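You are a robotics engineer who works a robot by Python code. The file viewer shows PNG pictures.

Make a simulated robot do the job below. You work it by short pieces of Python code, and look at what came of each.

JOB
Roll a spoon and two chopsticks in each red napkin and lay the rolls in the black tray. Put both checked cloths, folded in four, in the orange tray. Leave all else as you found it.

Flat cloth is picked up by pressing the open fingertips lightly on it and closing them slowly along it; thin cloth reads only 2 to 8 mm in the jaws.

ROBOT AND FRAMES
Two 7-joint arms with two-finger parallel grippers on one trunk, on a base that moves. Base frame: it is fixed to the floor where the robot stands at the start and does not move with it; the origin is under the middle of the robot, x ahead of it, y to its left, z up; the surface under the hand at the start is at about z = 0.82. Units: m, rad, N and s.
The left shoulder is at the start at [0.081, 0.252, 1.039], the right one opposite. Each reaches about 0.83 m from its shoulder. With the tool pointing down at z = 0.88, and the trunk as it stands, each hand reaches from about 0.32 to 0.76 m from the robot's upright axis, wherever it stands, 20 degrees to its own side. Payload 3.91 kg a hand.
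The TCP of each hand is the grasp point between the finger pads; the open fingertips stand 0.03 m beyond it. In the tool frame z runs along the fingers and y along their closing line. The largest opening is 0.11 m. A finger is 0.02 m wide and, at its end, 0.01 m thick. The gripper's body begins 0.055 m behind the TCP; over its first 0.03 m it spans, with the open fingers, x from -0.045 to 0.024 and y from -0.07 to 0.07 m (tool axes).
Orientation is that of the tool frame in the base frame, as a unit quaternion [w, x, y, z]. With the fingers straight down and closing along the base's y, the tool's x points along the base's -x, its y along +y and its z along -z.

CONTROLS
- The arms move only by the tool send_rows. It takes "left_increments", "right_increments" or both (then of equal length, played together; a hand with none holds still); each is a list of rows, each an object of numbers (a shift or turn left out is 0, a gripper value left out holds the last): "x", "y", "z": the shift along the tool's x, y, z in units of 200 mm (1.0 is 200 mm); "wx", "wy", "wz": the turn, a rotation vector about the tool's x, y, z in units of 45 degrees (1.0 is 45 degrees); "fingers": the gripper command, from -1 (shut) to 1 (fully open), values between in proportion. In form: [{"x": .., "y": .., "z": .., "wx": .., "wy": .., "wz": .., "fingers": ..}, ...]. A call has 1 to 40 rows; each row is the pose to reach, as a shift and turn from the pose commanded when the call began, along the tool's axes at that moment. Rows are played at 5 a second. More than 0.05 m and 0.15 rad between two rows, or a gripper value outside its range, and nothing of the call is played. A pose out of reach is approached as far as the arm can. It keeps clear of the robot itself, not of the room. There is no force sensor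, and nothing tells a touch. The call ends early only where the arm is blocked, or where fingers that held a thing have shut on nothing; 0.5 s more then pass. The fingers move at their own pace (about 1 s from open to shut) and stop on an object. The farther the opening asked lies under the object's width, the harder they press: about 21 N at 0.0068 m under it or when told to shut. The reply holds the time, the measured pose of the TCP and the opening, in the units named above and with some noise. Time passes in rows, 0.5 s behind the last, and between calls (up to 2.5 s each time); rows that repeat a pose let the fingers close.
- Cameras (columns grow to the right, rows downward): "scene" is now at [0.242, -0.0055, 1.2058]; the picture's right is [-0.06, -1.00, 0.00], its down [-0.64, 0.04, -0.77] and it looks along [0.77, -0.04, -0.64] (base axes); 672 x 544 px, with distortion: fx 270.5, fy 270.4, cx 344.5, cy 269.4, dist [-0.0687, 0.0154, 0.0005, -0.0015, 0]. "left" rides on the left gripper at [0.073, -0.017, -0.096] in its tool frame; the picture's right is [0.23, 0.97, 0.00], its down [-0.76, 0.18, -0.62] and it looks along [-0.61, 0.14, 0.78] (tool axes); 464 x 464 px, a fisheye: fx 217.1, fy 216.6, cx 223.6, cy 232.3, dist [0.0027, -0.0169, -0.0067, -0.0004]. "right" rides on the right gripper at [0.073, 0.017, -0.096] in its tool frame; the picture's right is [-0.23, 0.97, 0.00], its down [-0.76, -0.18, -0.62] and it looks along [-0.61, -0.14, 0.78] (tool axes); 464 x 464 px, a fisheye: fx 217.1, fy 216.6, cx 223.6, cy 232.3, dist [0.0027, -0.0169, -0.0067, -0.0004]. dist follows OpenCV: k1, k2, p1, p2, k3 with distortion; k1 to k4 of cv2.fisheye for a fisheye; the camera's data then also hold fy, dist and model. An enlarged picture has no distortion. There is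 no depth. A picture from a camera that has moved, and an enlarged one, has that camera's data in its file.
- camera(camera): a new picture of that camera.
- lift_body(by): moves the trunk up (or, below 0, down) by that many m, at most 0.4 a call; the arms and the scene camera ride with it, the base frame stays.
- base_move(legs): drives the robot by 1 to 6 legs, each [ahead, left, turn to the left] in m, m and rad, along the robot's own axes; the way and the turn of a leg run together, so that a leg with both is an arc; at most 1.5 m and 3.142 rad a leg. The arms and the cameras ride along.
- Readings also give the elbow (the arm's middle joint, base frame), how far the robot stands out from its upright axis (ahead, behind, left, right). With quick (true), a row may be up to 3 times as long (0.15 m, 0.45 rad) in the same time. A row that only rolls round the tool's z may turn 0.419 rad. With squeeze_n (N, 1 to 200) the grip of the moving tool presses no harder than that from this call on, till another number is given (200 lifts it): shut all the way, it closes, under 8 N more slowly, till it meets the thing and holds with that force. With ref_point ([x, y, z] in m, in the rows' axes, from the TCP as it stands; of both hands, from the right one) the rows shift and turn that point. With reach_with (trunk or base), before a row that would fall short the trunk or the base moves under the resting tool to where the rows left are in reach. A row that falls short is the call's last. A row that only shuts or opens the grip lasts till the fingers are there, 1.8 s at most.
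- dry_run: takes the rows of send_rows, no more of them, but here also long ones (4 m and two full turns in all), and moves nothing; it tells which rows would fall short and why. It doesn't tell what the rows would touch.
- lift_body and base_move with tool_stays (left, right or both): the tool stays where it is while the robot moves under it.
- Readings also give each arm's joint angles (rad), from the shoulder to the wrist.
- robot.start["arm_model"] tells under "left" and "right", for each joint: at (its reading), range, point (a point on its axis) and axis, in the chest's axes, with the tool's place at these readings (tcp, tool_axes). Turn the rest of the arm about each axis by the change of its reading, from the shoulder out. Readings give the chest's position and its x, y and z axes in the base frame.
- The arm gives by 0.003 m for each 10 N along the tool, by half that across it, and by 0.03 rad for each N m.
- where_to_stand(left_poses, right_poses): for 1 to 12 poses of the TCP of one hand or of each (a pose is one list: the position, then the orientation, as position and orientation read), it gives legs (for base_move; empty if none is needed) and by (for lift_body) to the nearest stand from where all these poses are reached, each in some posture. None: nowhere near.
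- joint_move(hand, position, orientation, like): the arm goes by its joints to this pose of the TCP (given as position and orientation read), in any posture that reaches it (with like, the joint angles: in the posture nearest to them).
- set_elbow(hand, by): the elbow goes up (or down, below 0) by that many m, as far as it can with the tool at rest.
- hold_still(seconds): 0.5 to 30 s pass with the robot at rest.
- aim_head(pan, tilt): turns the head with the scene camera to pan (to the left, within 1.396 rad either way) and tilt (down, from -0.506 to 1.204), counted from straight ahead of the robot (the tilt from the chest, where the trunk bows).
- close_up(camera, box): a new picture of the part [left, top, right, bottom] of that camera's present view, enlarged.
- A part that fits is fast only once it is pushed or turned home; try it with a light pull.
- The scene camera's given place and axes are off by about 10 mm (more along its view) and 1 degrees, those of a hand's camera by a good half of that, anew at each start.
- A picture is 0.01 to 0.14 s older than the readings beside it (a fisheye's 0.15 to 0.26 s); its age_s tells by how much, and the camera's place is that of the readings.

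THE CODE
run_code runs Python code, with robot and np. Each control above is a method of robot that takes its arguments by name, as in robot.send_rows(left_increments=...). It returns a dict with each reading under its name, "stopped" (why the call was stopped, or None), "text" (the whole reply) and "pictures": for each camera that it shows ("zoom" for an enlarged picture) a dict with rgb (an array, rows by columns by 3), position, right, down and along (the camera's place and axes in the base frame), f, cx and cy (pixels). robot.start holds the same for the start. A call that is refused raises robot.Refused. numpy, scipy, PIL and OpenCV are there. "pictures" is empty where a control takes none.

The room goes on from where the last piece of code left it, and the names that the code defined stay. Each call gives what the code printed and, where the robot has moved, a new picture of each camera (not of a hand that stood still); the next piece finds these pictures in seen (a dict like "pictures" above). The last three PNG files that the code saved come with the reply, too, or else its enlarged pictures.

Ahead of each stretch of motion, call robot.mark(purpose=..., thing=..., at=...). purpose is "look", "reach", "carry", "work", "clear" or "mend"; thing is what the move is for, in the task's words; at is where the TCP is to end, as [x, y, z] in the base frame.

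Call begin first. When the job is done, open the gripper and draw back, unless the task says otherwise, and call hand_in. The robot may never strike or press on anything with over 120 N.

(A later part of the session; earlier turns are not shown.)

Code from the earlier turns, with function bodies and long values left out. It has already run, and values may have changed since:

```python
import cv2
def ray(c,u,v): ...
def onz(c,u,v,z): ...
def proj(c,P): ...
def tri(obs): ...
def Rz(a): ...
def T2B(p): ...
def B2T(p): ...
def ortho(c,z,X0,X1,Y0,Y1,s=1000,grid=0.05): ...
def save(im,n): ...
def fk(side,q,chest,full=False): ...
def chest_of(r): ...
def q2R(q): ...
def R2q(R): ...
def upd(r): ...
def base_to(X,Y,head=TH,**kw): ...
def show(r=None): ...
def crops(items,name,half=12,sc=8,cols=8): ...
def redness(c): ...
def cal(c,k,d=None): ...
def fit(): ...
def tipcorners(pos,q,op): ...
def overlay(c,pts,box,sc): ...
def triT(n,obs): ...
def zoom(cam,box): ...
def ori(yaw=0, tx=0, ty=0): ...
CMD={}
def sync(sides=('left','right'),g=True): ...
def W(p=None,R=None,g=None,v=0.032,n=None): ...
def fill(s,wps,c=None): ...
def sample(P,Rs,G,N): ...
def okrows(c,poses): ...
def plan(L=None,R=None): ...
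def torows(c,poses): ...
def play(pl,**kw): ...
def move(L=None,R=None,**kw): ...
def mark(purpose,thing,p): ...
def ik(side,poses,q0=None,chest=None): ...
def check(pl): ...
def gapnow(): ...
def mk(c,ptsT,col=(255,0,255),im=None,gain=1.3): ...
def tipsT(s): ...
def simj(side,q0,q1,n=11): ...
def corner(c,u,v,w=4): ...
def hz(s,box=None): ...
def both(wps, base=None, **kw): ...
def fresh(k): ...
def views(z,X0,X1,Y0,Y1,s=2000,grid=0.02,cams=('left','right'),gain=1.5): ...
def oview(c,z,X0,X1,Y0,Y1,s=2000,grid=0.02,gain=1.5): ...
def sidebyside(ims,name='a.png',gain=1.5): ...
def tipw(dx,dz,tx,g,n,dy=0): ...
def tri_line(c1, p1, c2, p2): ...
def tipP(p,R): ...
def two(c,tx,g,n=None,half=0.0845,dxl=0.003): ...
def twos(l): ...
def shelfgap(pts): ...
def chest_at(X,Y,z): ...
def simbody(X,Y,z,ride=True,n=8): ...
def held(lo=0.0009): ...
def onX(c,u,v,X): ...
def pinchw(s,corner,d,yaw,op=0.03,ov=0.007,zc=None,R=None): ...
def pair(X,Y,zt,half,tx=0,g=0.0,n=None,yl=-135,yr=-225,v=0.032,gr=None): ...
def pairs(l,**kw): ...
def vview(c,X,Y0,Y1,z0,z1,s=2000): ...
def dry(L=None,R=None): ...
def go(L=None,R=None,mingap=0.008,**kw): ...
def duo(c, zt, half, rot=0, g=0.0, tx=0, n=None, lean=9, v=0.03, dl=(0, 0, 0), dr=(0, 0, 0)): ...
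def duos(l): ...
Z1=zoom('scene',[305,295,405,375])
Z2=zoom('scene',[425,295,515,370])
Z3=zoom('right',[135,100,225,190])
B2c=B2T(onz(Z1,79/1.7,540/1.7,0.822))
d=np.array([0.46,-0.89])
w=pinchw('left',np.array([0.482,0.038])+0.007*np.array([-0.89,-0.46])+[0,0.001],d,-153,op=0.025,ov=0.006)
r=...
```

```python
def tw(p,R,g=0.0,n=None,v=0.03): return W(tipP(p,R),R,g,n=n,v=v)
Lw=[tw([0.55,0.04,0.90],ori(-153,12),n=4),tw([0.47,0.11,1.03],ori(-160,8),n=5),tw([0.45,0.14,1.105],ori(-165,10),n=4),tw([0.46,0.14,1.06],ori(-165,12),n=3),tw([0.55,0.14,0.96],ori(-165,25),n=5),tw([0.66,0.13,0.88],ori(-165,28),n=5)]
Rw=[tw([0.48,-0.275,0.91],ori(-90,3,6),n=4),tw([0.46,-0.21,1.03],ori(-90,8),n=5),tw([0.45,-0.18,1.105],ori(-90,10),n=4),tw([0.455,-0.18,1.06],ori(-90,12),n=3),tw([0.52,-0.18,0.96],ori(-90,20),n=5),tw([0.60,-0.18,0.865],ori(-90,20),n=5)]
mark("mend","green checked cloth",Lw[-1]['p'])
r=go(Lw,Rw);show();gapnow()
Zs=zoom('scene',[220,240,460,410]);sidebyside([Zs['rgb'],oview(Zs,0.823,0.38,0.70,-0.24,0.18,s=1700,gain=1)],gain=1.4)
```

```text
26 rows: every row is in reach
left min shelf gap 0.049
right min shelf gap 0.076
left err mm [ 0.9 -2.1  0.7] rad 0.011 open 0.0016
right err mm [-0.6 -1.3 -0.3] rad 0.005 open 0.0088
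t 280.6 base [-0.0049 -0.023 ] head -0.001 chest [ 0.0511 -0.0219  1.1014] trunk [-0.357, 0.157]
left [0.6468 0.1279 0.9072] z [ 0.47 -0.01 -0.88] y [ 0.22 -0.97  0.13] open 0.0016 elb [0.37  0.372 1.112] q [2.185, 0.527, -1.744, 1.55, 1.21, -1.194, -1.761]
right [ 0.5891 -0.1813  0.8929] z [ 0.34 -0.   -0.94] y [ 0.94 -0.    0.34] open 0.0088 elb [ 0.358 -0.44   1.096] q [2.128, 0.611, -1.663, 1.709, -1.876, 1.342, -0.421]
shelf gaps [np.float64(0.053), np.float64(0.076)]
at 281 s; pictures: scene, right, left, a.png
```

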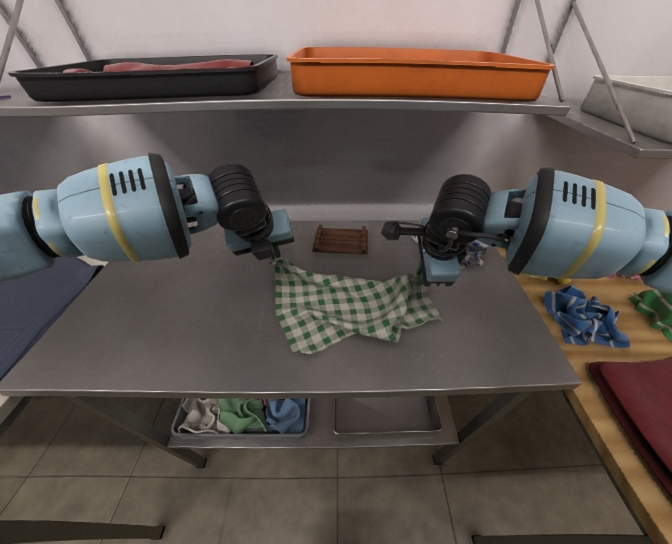

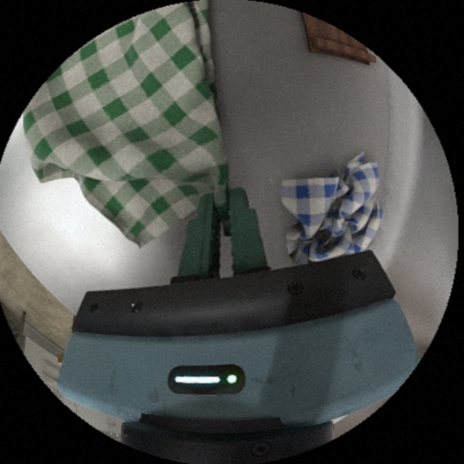

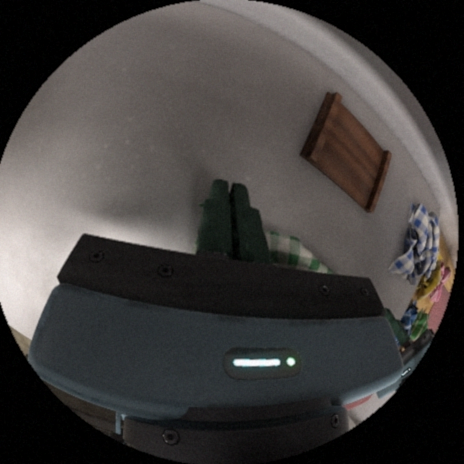

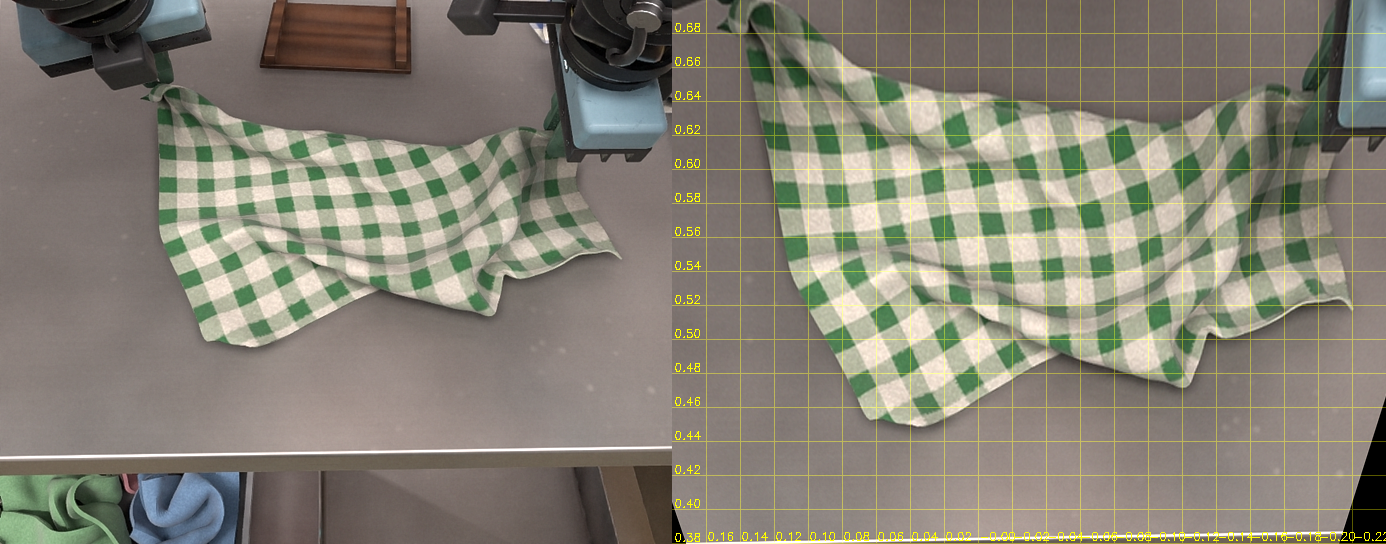

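```python
mark("mend","green checked cloth",[0.468,0.047,0.873])
Lw=[tw([0.66,0.13,0.87],ori(-165,22,-4),n=3),tw([0.66,0.132,0.86],ori(-165,16,-9),n=3),tw([0.662,0.135,0.85],ori(-165,10,-14),n=6),W(n=3)]
Rw=[tw([0.60,-0.18,0.86],ori(-90,20),0.03,n=3),tw([0.575,-0.16,0.89],ori(-92,14),0.03,n=3),W([0.47,0.02,0.90],ori(-107),0.03,n=6),W([0.467,0.046,0.873],None,0.03,n=3)]
r=go(Lw,Rw);show();gapnow()
Zr=zoom('right',[130,90,330,270]);sidebyside([oview(Zr,0.823,0.42,0.55,-0.02,0.12,s=4500,grid=0.01,gain=1),Zr['rgb']],gain=1.4)
```

```text
15 rows: every row is in reach
left min shelf gap 0.041
right min shelf gap 0.061
left err mm [ 1.1 -2.4  0.5] rad 0.008 open 0.0016
right err mm [-0.1 -1.6 -1. ] rad 0.006 open 0.0299
t 284.0 base [-0.0049 -0.023 ] head -0.001 chest [ 0.0509 -0.022   1.1024] trunk [-0.357, 0.157]
left [0.6579 0.1397 0.8792] z [ 0.18 -0.24 -0.95] y [ 0.25 -0.93  0.28] open 0.0016 elb [0.374 0.364 1.078] q [2.056, 0.504, -1.597, 1.22, 1.625, -1.216, -2.162]
right [0.4669 0.0444 0.872 ] z [ 0.   -0.01 -1.  ] y [ 0.96 -0.29  0.  ] open 0.0299 elb [ 0.402 -0.256  1.08 ] q [2.068, 0.037, -1.623, 1.491, -1.6, 1.52, 0.182]
shelf gaps [np.float64(0.048), np.float64(0.124)]
at 284 s; pictures: scene, right, left, a.png
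```

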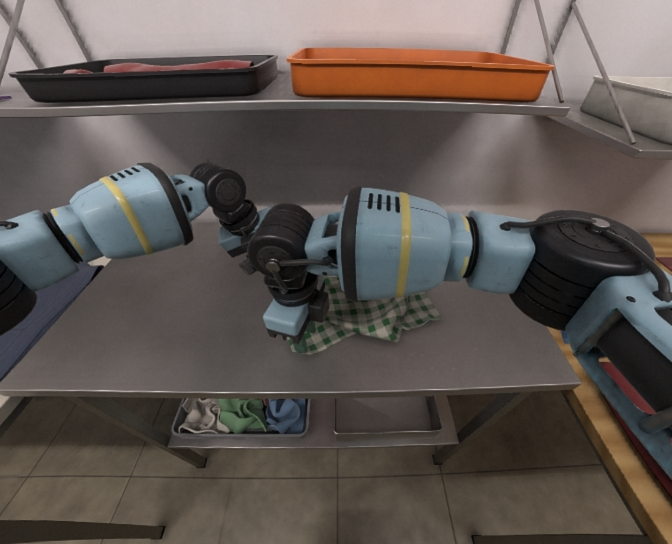

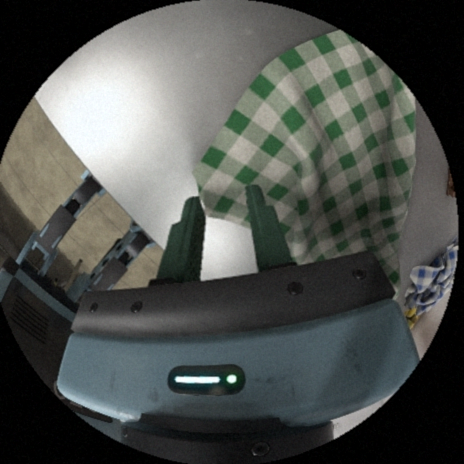

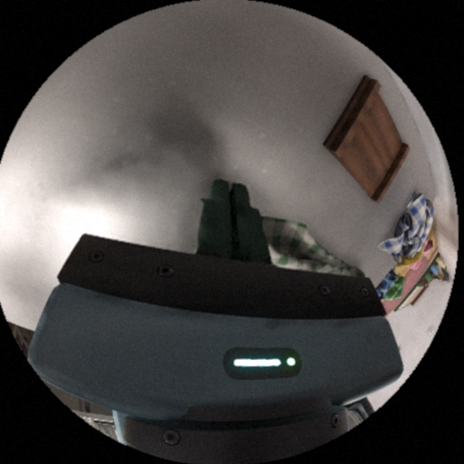

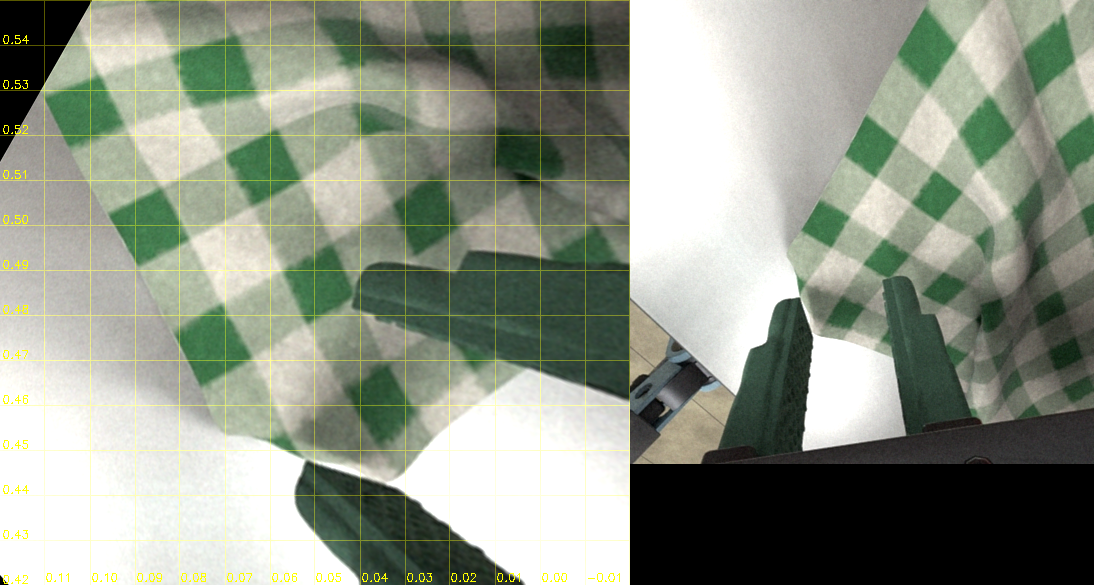

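```python
w=pinchw('right',[0.4485,0.0535],[0.96,-0.29],-107,op=0.027,ov=0.004)
mark("mend","green checked cloth",w[2]['p'])
r=move(None,w);print(r['right_opening'])
assert r['right_opening']>0.0008
Lw=[tw([0.625,0.135,0.875],ori(-165,10,-12),n=3),tw([0.54,0.12,0.97],ori(-172,8,-4),n=6),tw([0.48,0.092,1.10],ori(-180,10),n=5),tw([0.47,0.092,1.155],ori(-180,12),n=3)]
Rw=[tw([0.465,0.02,0.865],ori(-100),n=3),tw([0.46,-0.075,0.97],ori(-70,4),n=6),tw([0.465,-0.128,1.10],ori(-48,10),n=5),tw([0.465,-0.135,1.155],ori(-45,12),n=3)]
mark("mend","green checked cloth",Lw[-1]['p'])
r=go(Lw,Rw);show()
sidebyside([zoom('scene',[190,130,490,400])['rgb'],hz('left')['rgb'],hz('right')['rgb']],gain=1.4)
```

```text
right err mm [-0.6 -0.9  2.8] rad 0.001 open 0.0025
0.0025
17 rows: every row is in reach
left min shelf gap 0.022
right min shelf gap 0.112
left err mm [-0.6 -0.4  0.3] rad 0.010 open 0.0016
right err mm [-1.3  0.2  0.9] rad 0.002 open 0.0025
t 291.0 base [-0.0049 -0.0229] head -0.001 chest [ 0.0509 -0.0217  1.1022] trunk [-0.357, 0.157]
left [0.4632 0.0916 1.1846] z [ 0.21 -0.01 -0.98] y [-0.01 -1.    0.01] open 0.0016 elb [0.325 0.364 1.259] q [2.662, 0.499, -1.433, 1.682, 1.925, -1.822, -1.894]
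right [ 0.4574 -0.1348  1.1852] z [ 0.21 -0.   -0.98] y [0.69 0.71 0.15] open 0.0025 elb [ 0.33  -0.405  1.253] q [2.635, 0.496, -1.389, 1.698, -1.23, 1.859, -1.075]
at 291 s; pictures: scene, right, left, a.png
```

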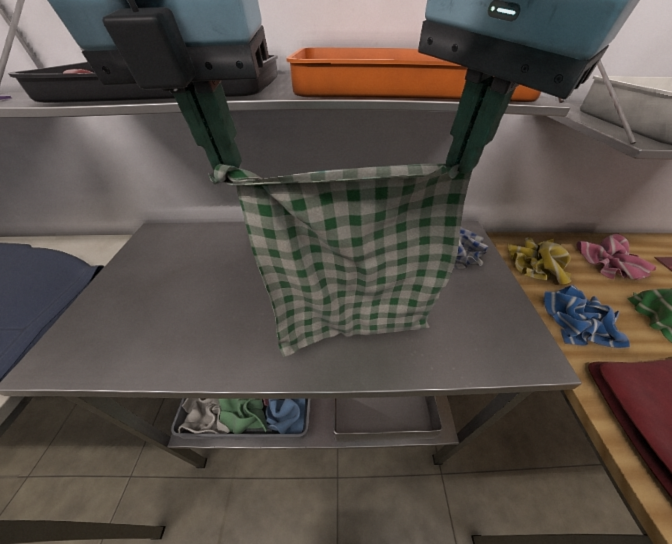

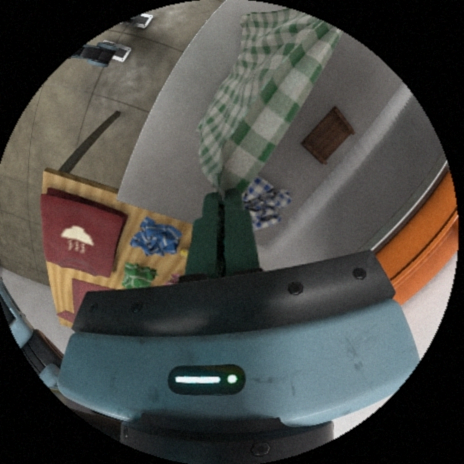

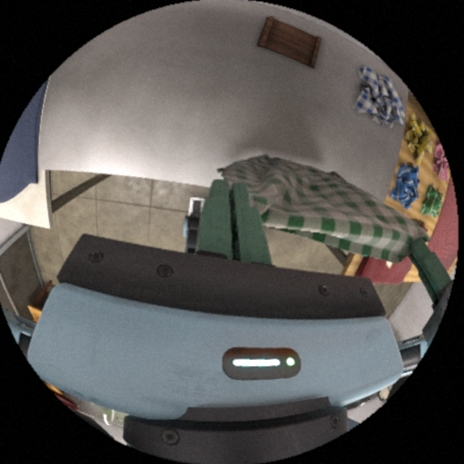

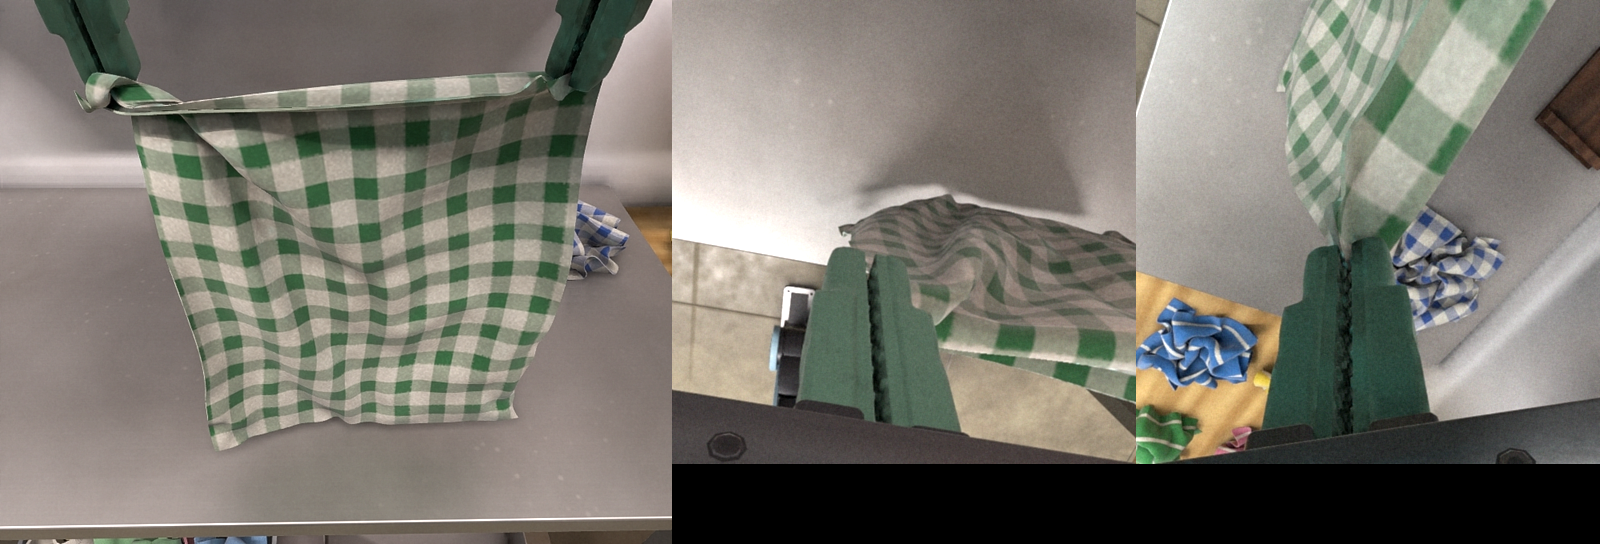

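```python
sidebyside([zoom('scene',[200,140,310,230])['rgb'],zoom('scene',[390,135,500,225])['rgb']],'a.png',1.6)
sidebyside([zoom('left',[215,150,440,290])['rgb'],zoom('right',[190,0,350,200])['rgb'],zoom('left',[215,160,305,250])['rgb']],'b.png',1.5)
```

```text
at 294 s; pictures: a.png, b.png
```

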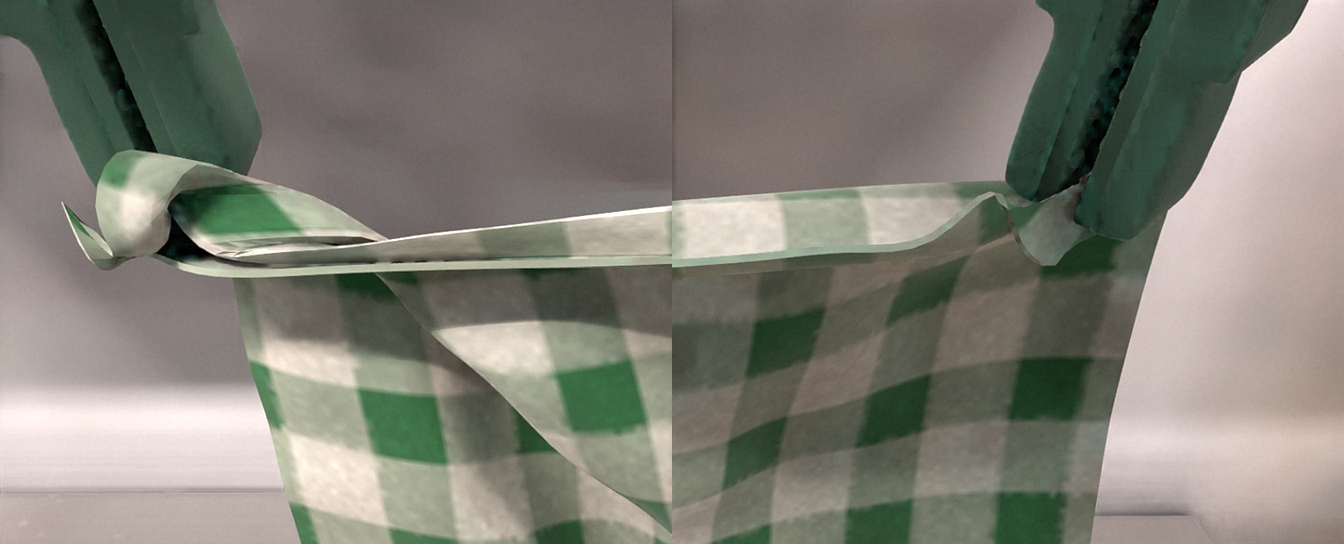

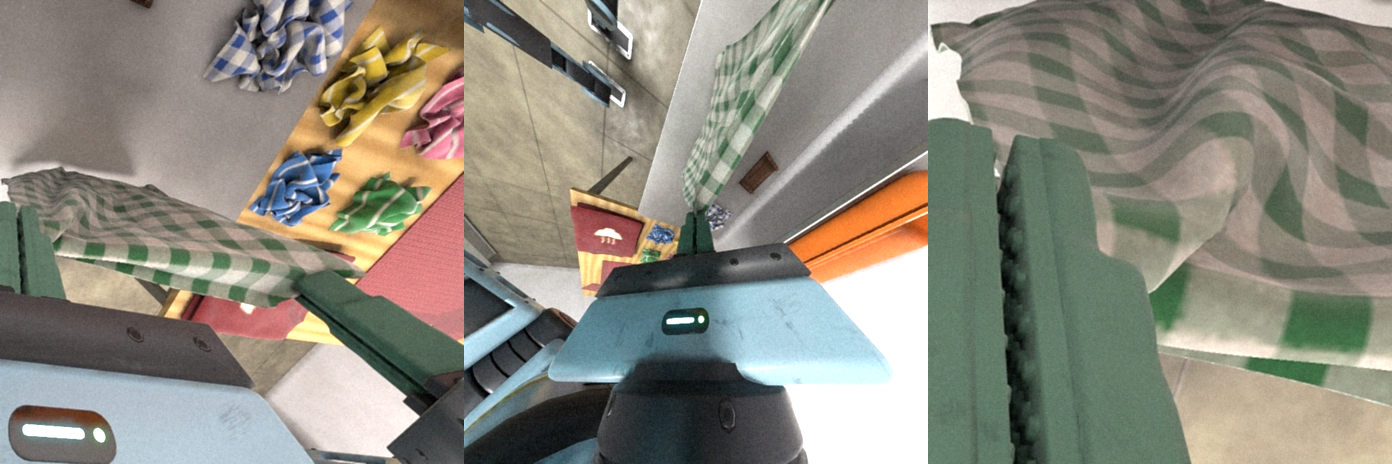

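```python
yc=-0.021;kw=dict(yl=-180,yr=-45,v=0.03)
wl=pairs([(0.415,yc,1.158,0.114,8),(0.362,yc,1.12,0.114,0),(0.36,yc,1.01,0.114,0),(0.44,yc,0.935,0.114,10),(0.57,yc,0.905,0.114,22),(0.675,yc,0.875,0.114,28)],**kw)
mark("mend","green checked cloth",wl[0][-1]['p'])
r=go(*wl);show();gapnow()
Zs=zoom('scene',[200,240,480,420]);save(oview(Zs,0.823,0.36,0.72,-0.22,0.18,s=2000,gain=1.3),'a.png')
```

```text
22 rows: every row is in reach
left min shelf gap 0.047
right min shelf gap 0.051
left err mm [ 0.9 -3.6  2. ] rad 0.011 open 0.0018
right err mm [-0.8 -0.7  1.6] rad 0.006 open 0.0023
t 298.7 base [-0.005 -0.023] head -0.001 chest [ 0.0505 -0.0219  1.1028] trunk [-0.357, 0.157]
left [0.6648 0.0894 0.905 ] z [ 0.47 -0.01 -0.88] y [-0.01 -1.    0.01] open 0.0018 elb [0.385 0.332 1.113] q [2.18, 0.394, -1.758, 1.408, 1.236, -1.175, -2.03]
right [ 0.6571 -0.1357  0.9031] z [ 0.47 -0.01 -0.88] y [0.63 0.71 0.33] open 0.0023 elb [ 0.385 -0.381  1.108] q [2.164, 0.414, -1.737, 1.45, -1.943, 1.211, -1.216]
shelf gaps [np.float64(0.045), np.float64(0.051)]
at 299 s; pictures: scene, right, left, a.png
```

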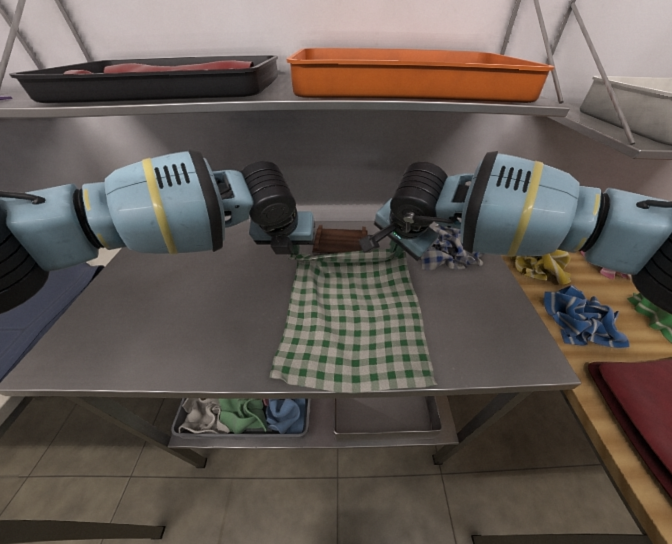

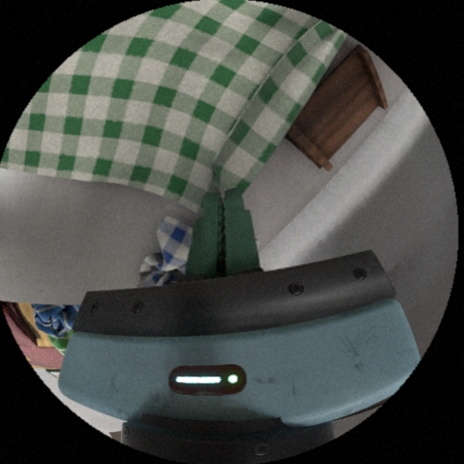

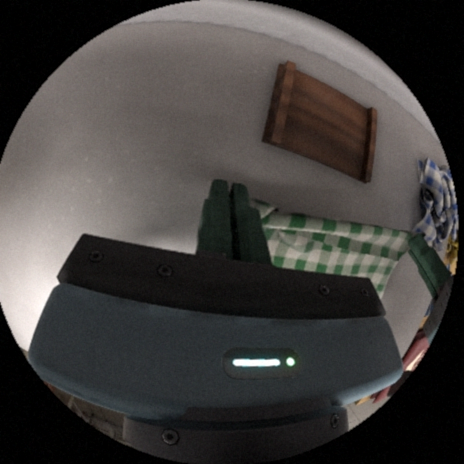

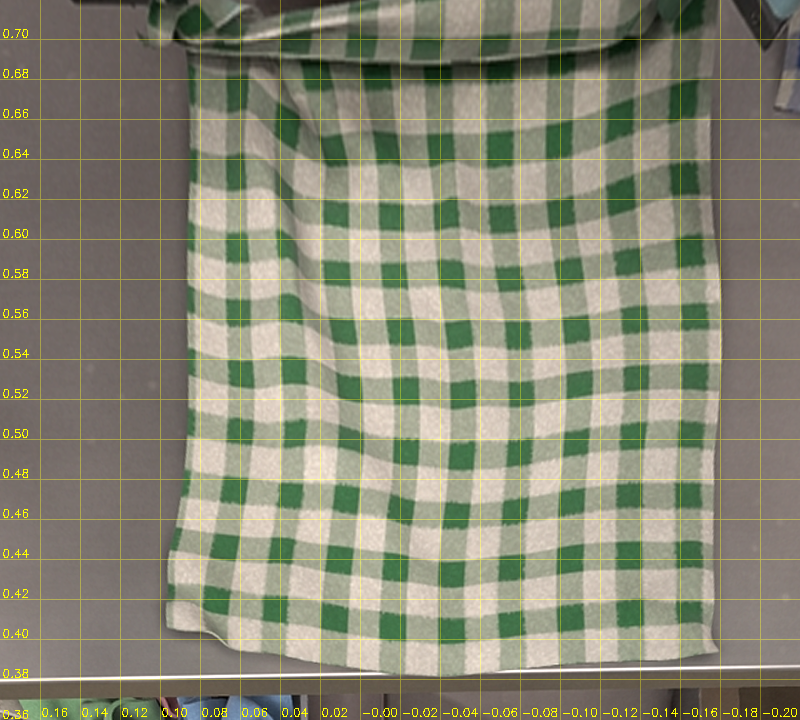

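```python
wl=pairs([(0.703,yc,0.848,0.114,28,0,3),(0.703,yc,0.848,0.114,28,0.028,3),(0.67,yc,0.885,0.116,22,0.03,2)],yl=-180,yr=-45)
a,b=pair(0.50,yc-0.012,0.885,0.12,4,0.03,yl=-145,yr=-45)
wl[0].extend([a,W([0.447,0.088,0.874],ori(-135),0.03,n=4)]);wl[1].extend([b,W([0.43,-0.158,0.873],ori(-45),0.03,n=4)])
mark("mend","green checked cloth",wl[0][-1]['p'])
r=go(*wl);sync();show()
sidebyside([oview(zoom('left',[130,80,330,280]),0.824,0.38,0.50,0.03,0.14,s=4500,grid=0.01,gain=1),oview(zoom('right',[130,80,330,280]),0.823,0.38,0.50,-0.21,-0.10,s=4500,grid=0.01,gain=1)],gain=1.4)
```

```text
23 rows: every row is in reach
left min shelf gap 0.023
right min shelf gap 0.027
left err mm [ 1.3 -1.1  0.1] rad 0.010 open 0.0284
right err mm [-0.4 -0.9 -0.1] rad 0.005 open 0.0308
t 304.2 base [-0.0049 -0.0229] head -0.001 chest [ 0.051  -0.0219  1.1032] trunk [-0.357, 0.157]
left [0.4483 0.0869 0.8741] z [-0.   -0.01 -1.  ] y [ 0.7  -0.71  0.  ] open 0.0284 elb [0.366 0.382 1.107] q [2.162, 0.559, -1.735, 1.96, 1.573, -1.426, -0.969]
right [ 0.4296 -0.1589  0.8729] z [-0. -0. -1.] y [ 0.71  0.7  -0.  ] open 0.0308 elb [ 0.349 -0.454  1.098] q [2.131, 0.661, -1.705, 2.065, -1.602, 1.463, -0.948]
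at 304 s; pictures: scene, right, left, a.png
```

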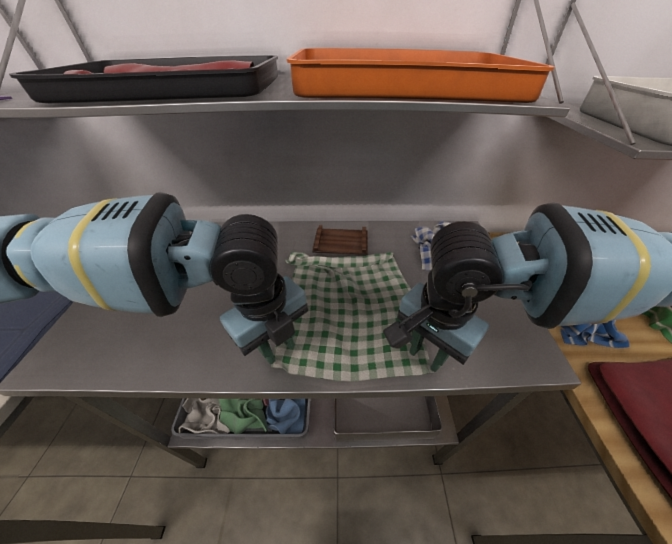

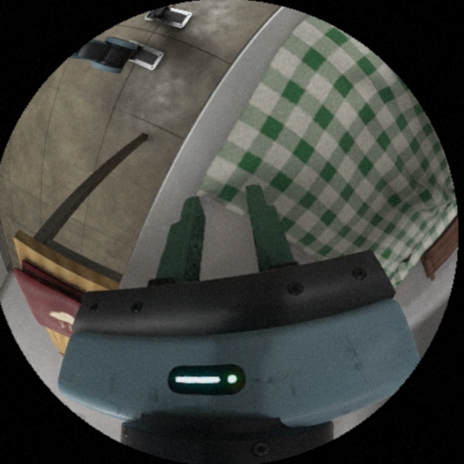

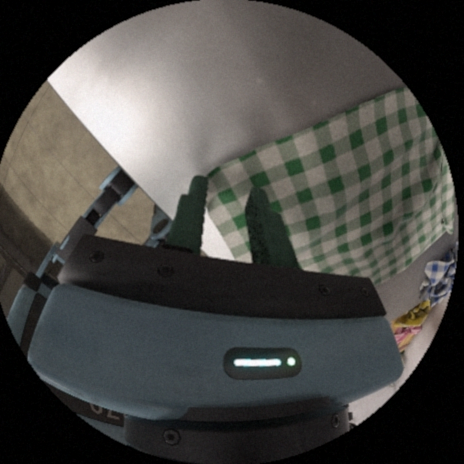

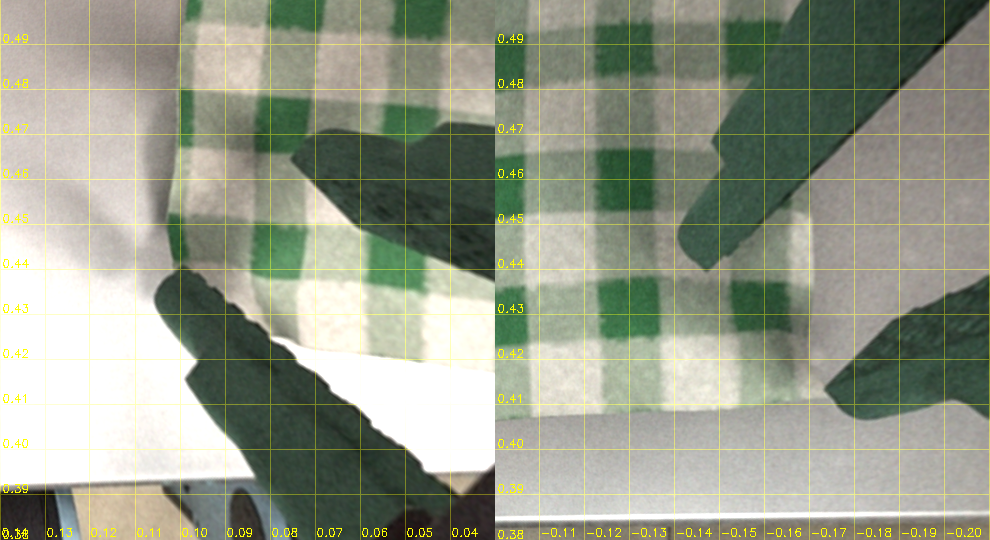

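```python
a=pinchw('left',[0.429,0.1015],[0.7,-0.71],-135,op=0.027,ov=0.006,zc=0.8548);b=pinchw('right',[0.411,-0.172],[0.71,0.7],-45,op=0.027,ov=0.006)
mark("mend","green checked cloth",a[2]['p'])
r=move(a,b);assert held(0.0008)
KW=dict(yl=-135,yr=-45,v=0.034)
wl=pairs([(0.455,-0.033,0.88,0.113,0),(0.475,-0.026,1.04,0.113,8),(0.45,yc,1.16,0.113,10)],**KW)
mark("work","green checked cloth",wl[0][-1]['p'])
r=go(*wl);show()
sidebyside([zoom('scene',[190,130,490,400])['rgb'],hz('left')['rgb'],hz('right')['rgb']],gain=1.4)
```

```text
left err mm [-0.9  0.2  2. ] rad 0.010 open 0.0023
right err mm [-0.3 -0.1  2.5] rad 0.004 open 0.0016
openings [0.0023, 0.0016]
11 rows: every row is in reach
left min shelf gap 0.110
right min shelf gap 0.115
left err mm [-1.5 -0.9  0.6] rad 0.003 open 0.0023
right err mm [-0.2  0.8  0.7] rad 0.008 open 0.0016
t 310.4 base [-0.005 -0.023] head -0.001 chest [ 0.0509 -0.022   1.1032] trunk [-0.357, 0.157]
left [0.4463 0.0911 1.1916] z [ 0.17  0.   -0.98] y [ 0.7  -0.71  0.12] open 0.0023 elb [0.324 0.363 1.263] q [2.67, 0.496, -1.41, 1.691, 1.976, -1.861, -1.07]
right [ 0.4416 -0.1332  1.1902] z [ 0.17 -0.   -0.99] y [0.7  0.71 0.11] open 0.0016 elb [ 0.327 -0.405  1.258] q [2.649, 0.494, -1.381, 1.707, -1.171, 1.88, -1.047]
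at 311 s; pictures: scene, right, left, a.png
```

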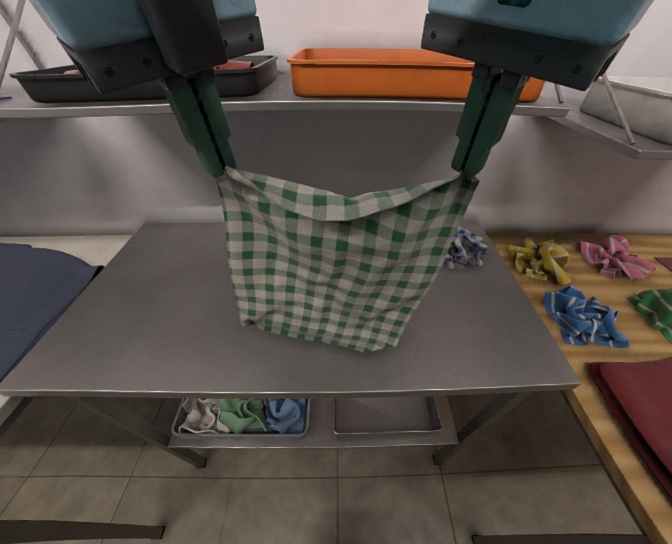

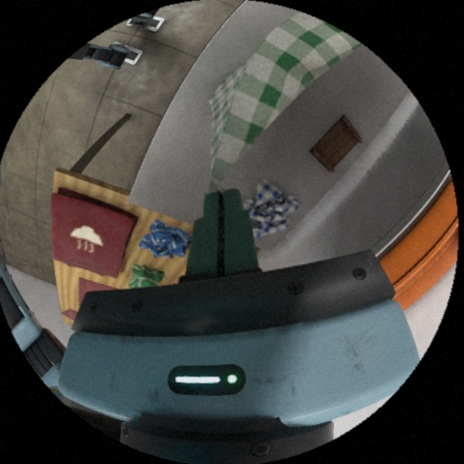

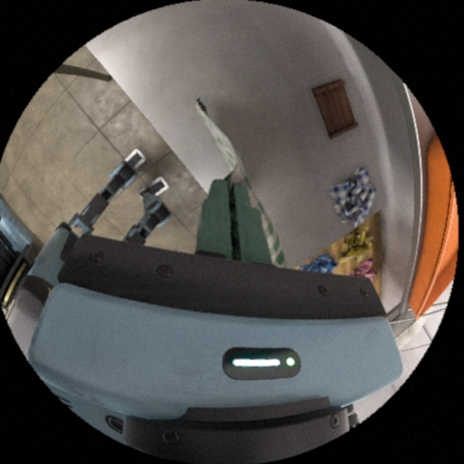

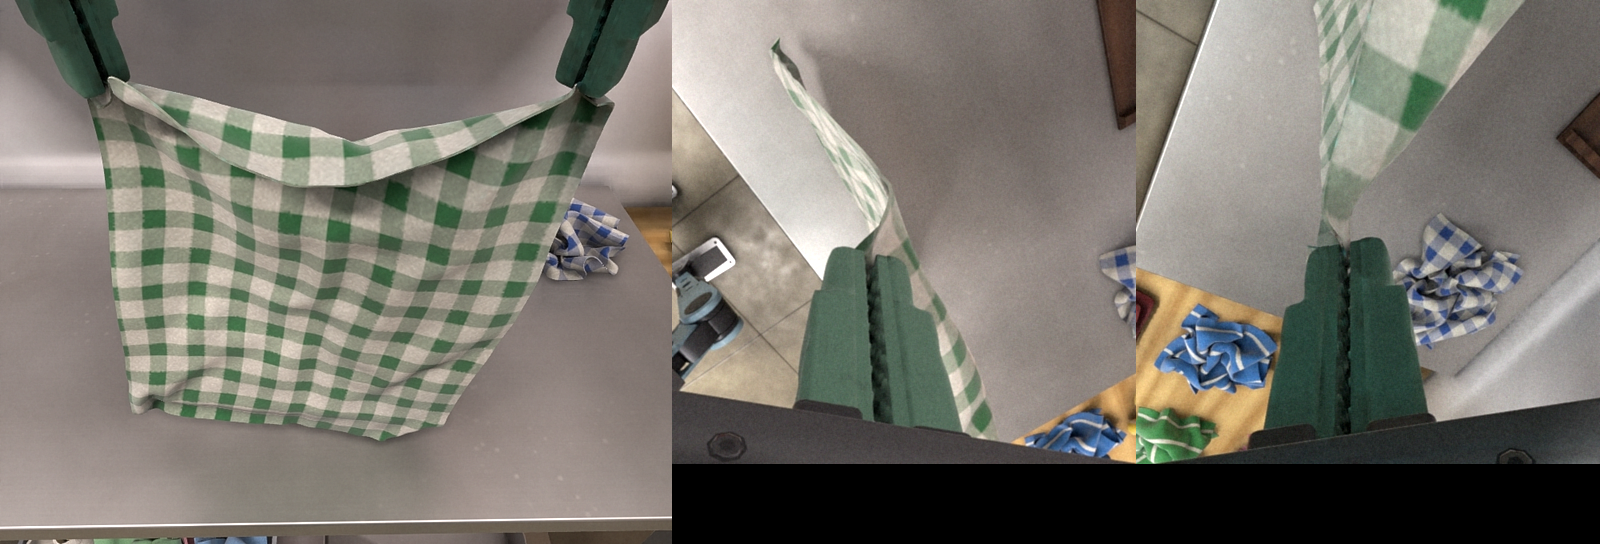

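```python
Zb0=zoom('scene',[225,290,425,370])
KW['v']=0.027
wl=pairs([(0.41,yc,1.158,0.116,6),(0.362,yc,1.12,0.117,0),(0.36,yc,1.0,0.117,0),(0.44,yc,0.93,0.117,12),(0.56,yc,0.912,0.117,25),(0.668,yc,0.912,0.117,32)],**KW)
mark("work","green checked cloth",wl[0][-1]['p'])
r=go(*wl);show();gapnow()
Zs=zoom('scene',[200,240,480,420]);sidebyside([Zb0['rgb'],oview(Zs,0.823,0.36,0.72,-0.22,0.18,s=2000,gain=1)],gain=1.35)
```

```text
23 rows: every row is in reach
left min shelf gap 0.036
right min shelf gap 0.041
left err mm [-0.2  0.5  0.2] rad 0.004 open 0.0023
right err mm [0.2 0.3 0.1] rad 0.004 open 0.0016
t 317.3 base [-0.0049 -0.023 ] head -0.001 chest [ 0.0509 -0.022   1.1025] trunk [-0.357, 0.157]
left [0.6549 0.0965 0.9391] z [ 0.53  0.   -0.85] y [ 0.6  -0.71  0.38] open 0.0023 elb [0.378 0.348 1.128] q [2.231, 0.45, -1.737, 1.527, 1.176, -1.22, -1.175]
right [ 0.6493 -0.1377  0.9375] z [ 0.53 -0.   -0.85] y [0.6  0.71 0.37] open 0.0016 elb [ 0.379 -0.393  1.126] q [2.222, 0.456, -1.726, 1.548, -1.974, 1.236, -1.161]
shelf gaps [np.float64(0.036), np.float64(0.04)]
at 317 s; pictures: scene, right, left, a.png
```

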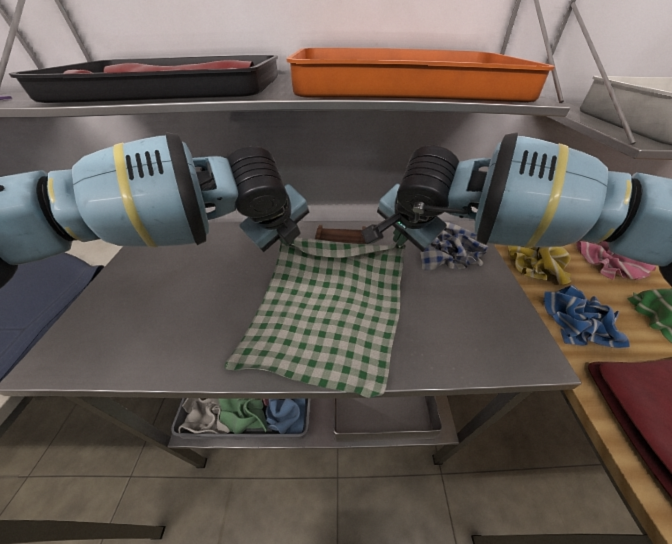

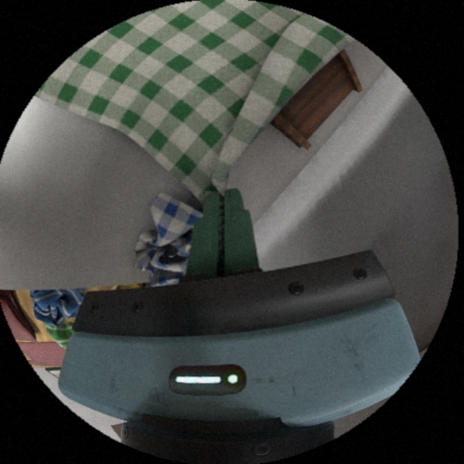

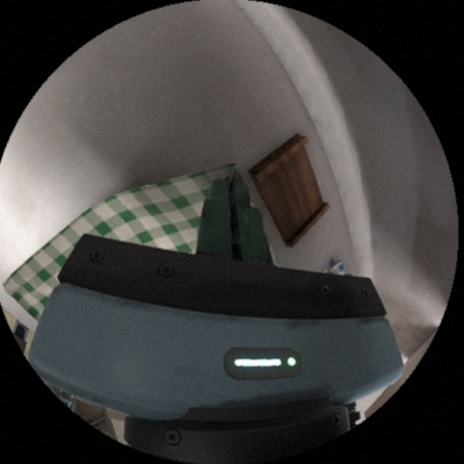

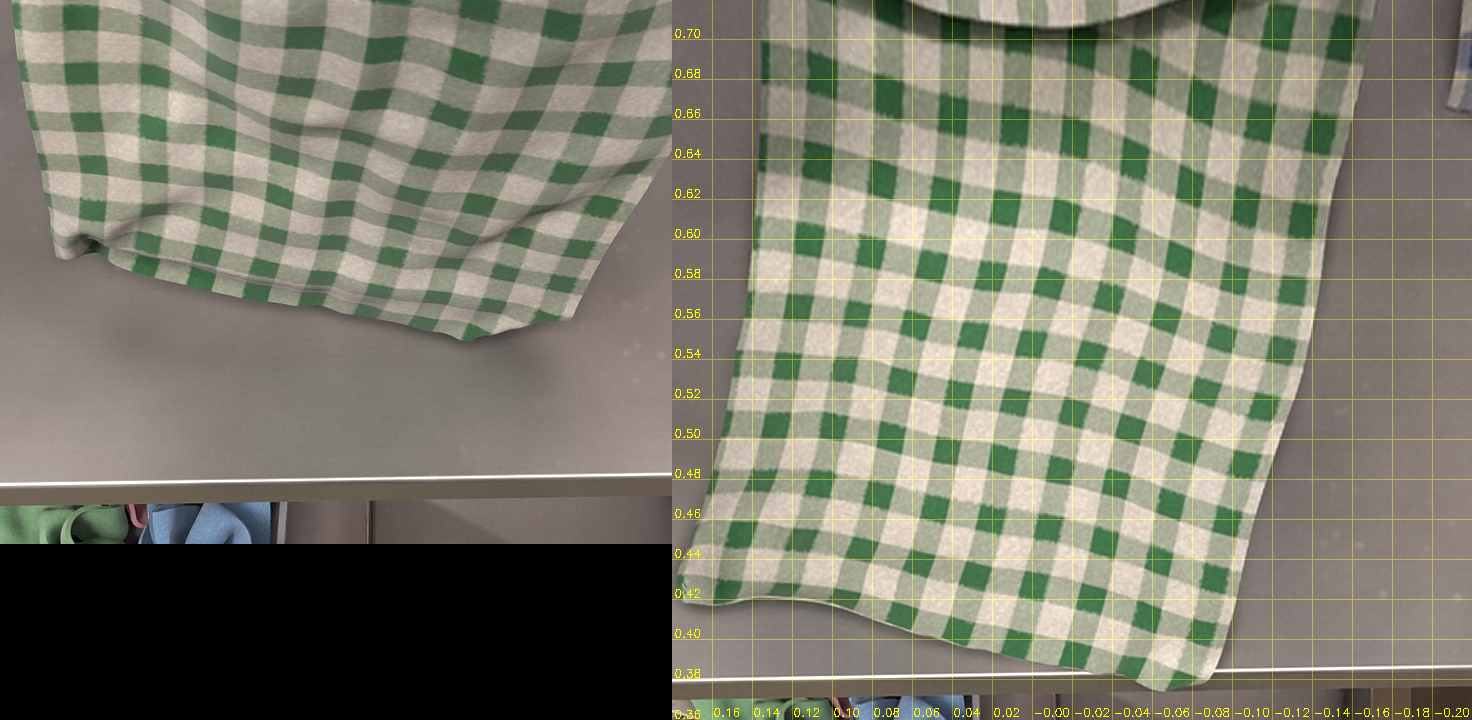

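```python
Lw=[tw([0.712,0.108,0.893],ori(-135,34),n=4)];Rw=[tw([0.712,-0.126,0.891],ori(-45,34),n=4)]
mark("work","green checked cloth",Lw[-1]['p'])
r=go(Lw,Rw);show();gapnow()
Zs=zoom('scene',[200,240,480,420]);save(oview(Zs,0.823,0.36,0.72,-0.20,0.20,s=2000,gain=1.35),'a.png')
sidebyside([zoom('scene',[215,335,285,385])['rgb'],zoom('scene',[345,355,415,405])['rgb']],'b.png')
```

```text
4 rows: every row is in reach
left min shelf gap 0.034
right min shelf gap 0.037
left err mm [-0.4  0.2  0.9] rad 0.005 open 0.0023
right err mm [-0.1  0.9 -0.1] rad 0.003 open 0.0016
t 318.8 base [-0.0049 -0.0231] head -0.001 chest [ 0.0508 -0.0222  1.103 ] trunk [-0.357, 0.157]
left [0.6949 0.1082 0.9188] z [ 0.56  0.   -0.83] y [ 0.59 -0.71  0.39] open 0.0023 elb [0.384 0.336 1.115] q [2.187, 0.408, -1.765, 1.363, 1.154, -1.117, -1.255]
right [ 0.6951 -0.1251  0.9158] z [ 0.56 -0.   -0.83] y [0.59 0.71 0.39] open 0.0016 elb [ 0.39  -0.359  1.109] q [2.162, 0.347, -1.735, 1.321, -2.004, 1.143, -1.244]
shelf gaps [np.float64(0.037), np.float64(0.039)]
at 320 s; pictures: scene, right, left, a.png, b.png
```

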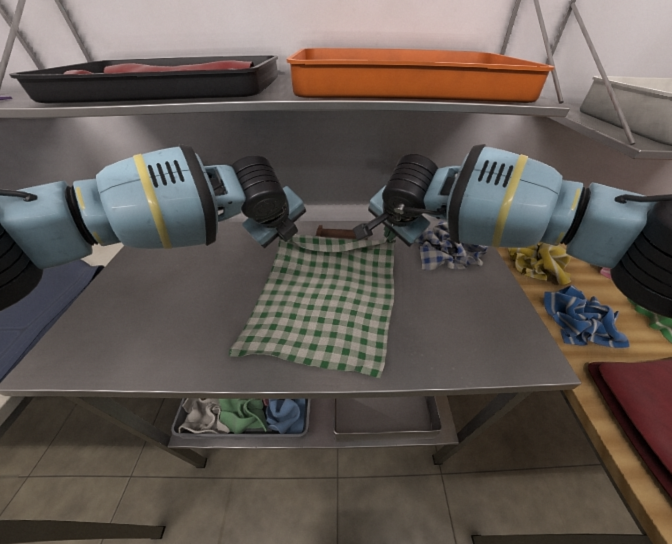

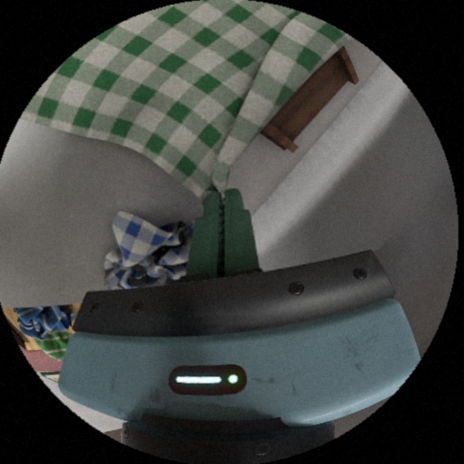

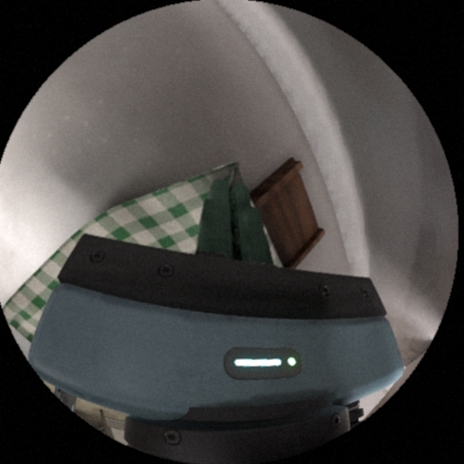

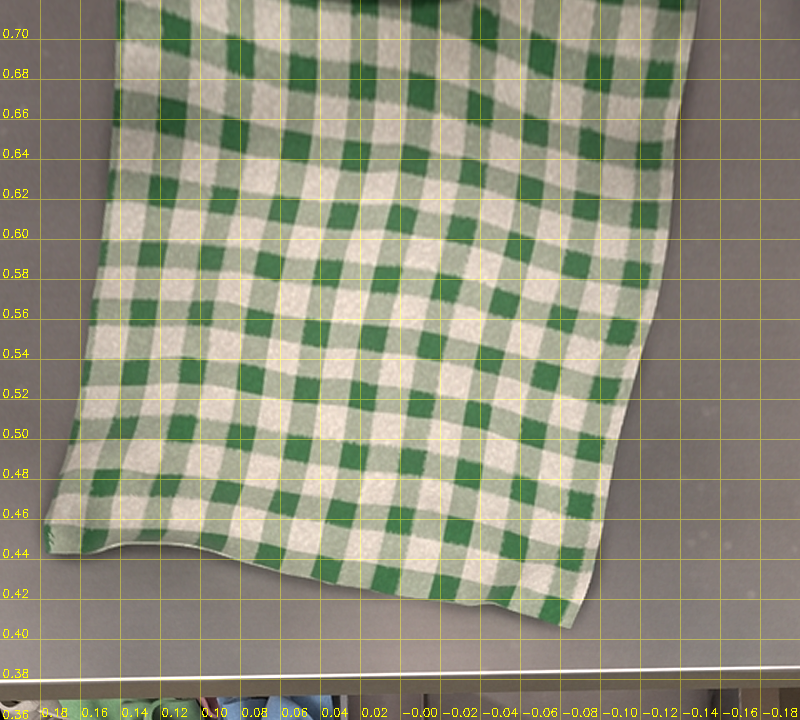

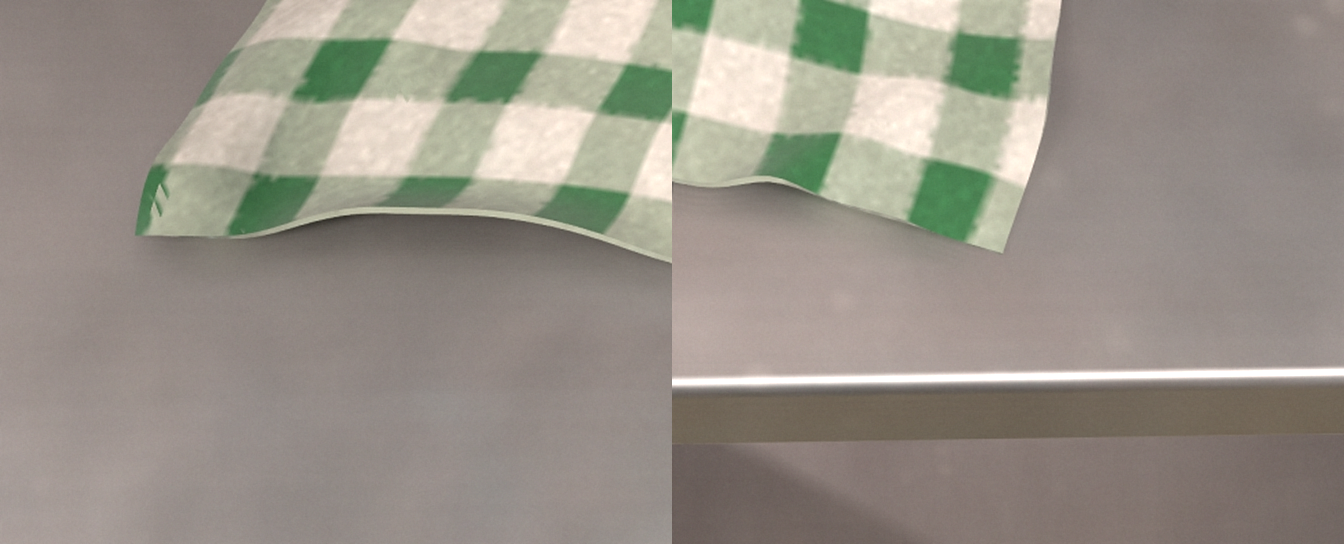

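```python
def foldpath(tL,tR,yaw,steps):
    sL=CMD['left']['p']+0.03*CMD['left']['R'][:,2];sR=CMD['right']['p']+0.03*CMD['right']['R'][:,2];Lw=[];Rw=[]
    for u,z,tx,n in steps:
        a=sL+(np.r_[tL,0]-sL)*u;b=sR+(np.r_[tR,0]-sR)*u;a[2]=z+0.0015;b[2]=z
        Lw.append(tw(a,ori(-135+yaw*min(1,u*1.5),tx),n=n));Rw.append(tw(b,ori(-45+yaw*min(1,u*1.5),tx),n=n))
    return Lw,Rw
wl=foldpath([0.477,0.157],[0.439,-0.072],-10,[(0.2,0.925,32,3),(0.47,0.94,25,3),(0.75,0.912,14,3),(0.93,0.872,5,3),(1.0,0.85,0,2)])
mark("work","green checked cloth",wl[0][-1]['p'])
r=go(*wl);show()
Zs=zoom('scene',[190,250,430,410]);save(Zs['rgb'],'b.png')
sidebyside([oview(zoom('left',[130,80,330,280]),0.824,0.41,0.55,0.09,0.21,s=4000),oview(zoom('right',[100,60,330,280]),0.823,0.38,0.52,-0.12,0.08,s=4000)],gain=1)
```

```text
14 rows: every row is in reach
left min shelf gap 0.029
right min shelf gap 0.033
left err mm [-0.6 -0.1 -0.2] rad 0.002 open 0.0023
right err mm [-0.6 -0.4 -0.2] rad 0.004 open 0.0016
t 323.0 base [-0.0049 -0.0229] head -0.001 chest [ 0.0508 -0.022   1.1028] trunk [-0.357, 0.157]
left [0.4764 0.1569 0.8813] z [ 0. -0. -1.] y [ 0.57 -0.82  0.  ] open 0.0023 elb [0.336 0.428 1.116] q [2.21, 0.723, -1.775, 1.927, 1.604, -1.419, -1.339]
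right [ 0.4384 -0.0724  0.8798] z [-0. -0. -1.] y [ 0.82  0.58 -0.  ] open 0.0016 elb [ 0.387 -0.374  1.099] q [2.128, 0.396, -1.672, 1.895, -1.573, 1.478, -0.688]
at 323 s; pictures: scene, right, left, b.png, a.png
```

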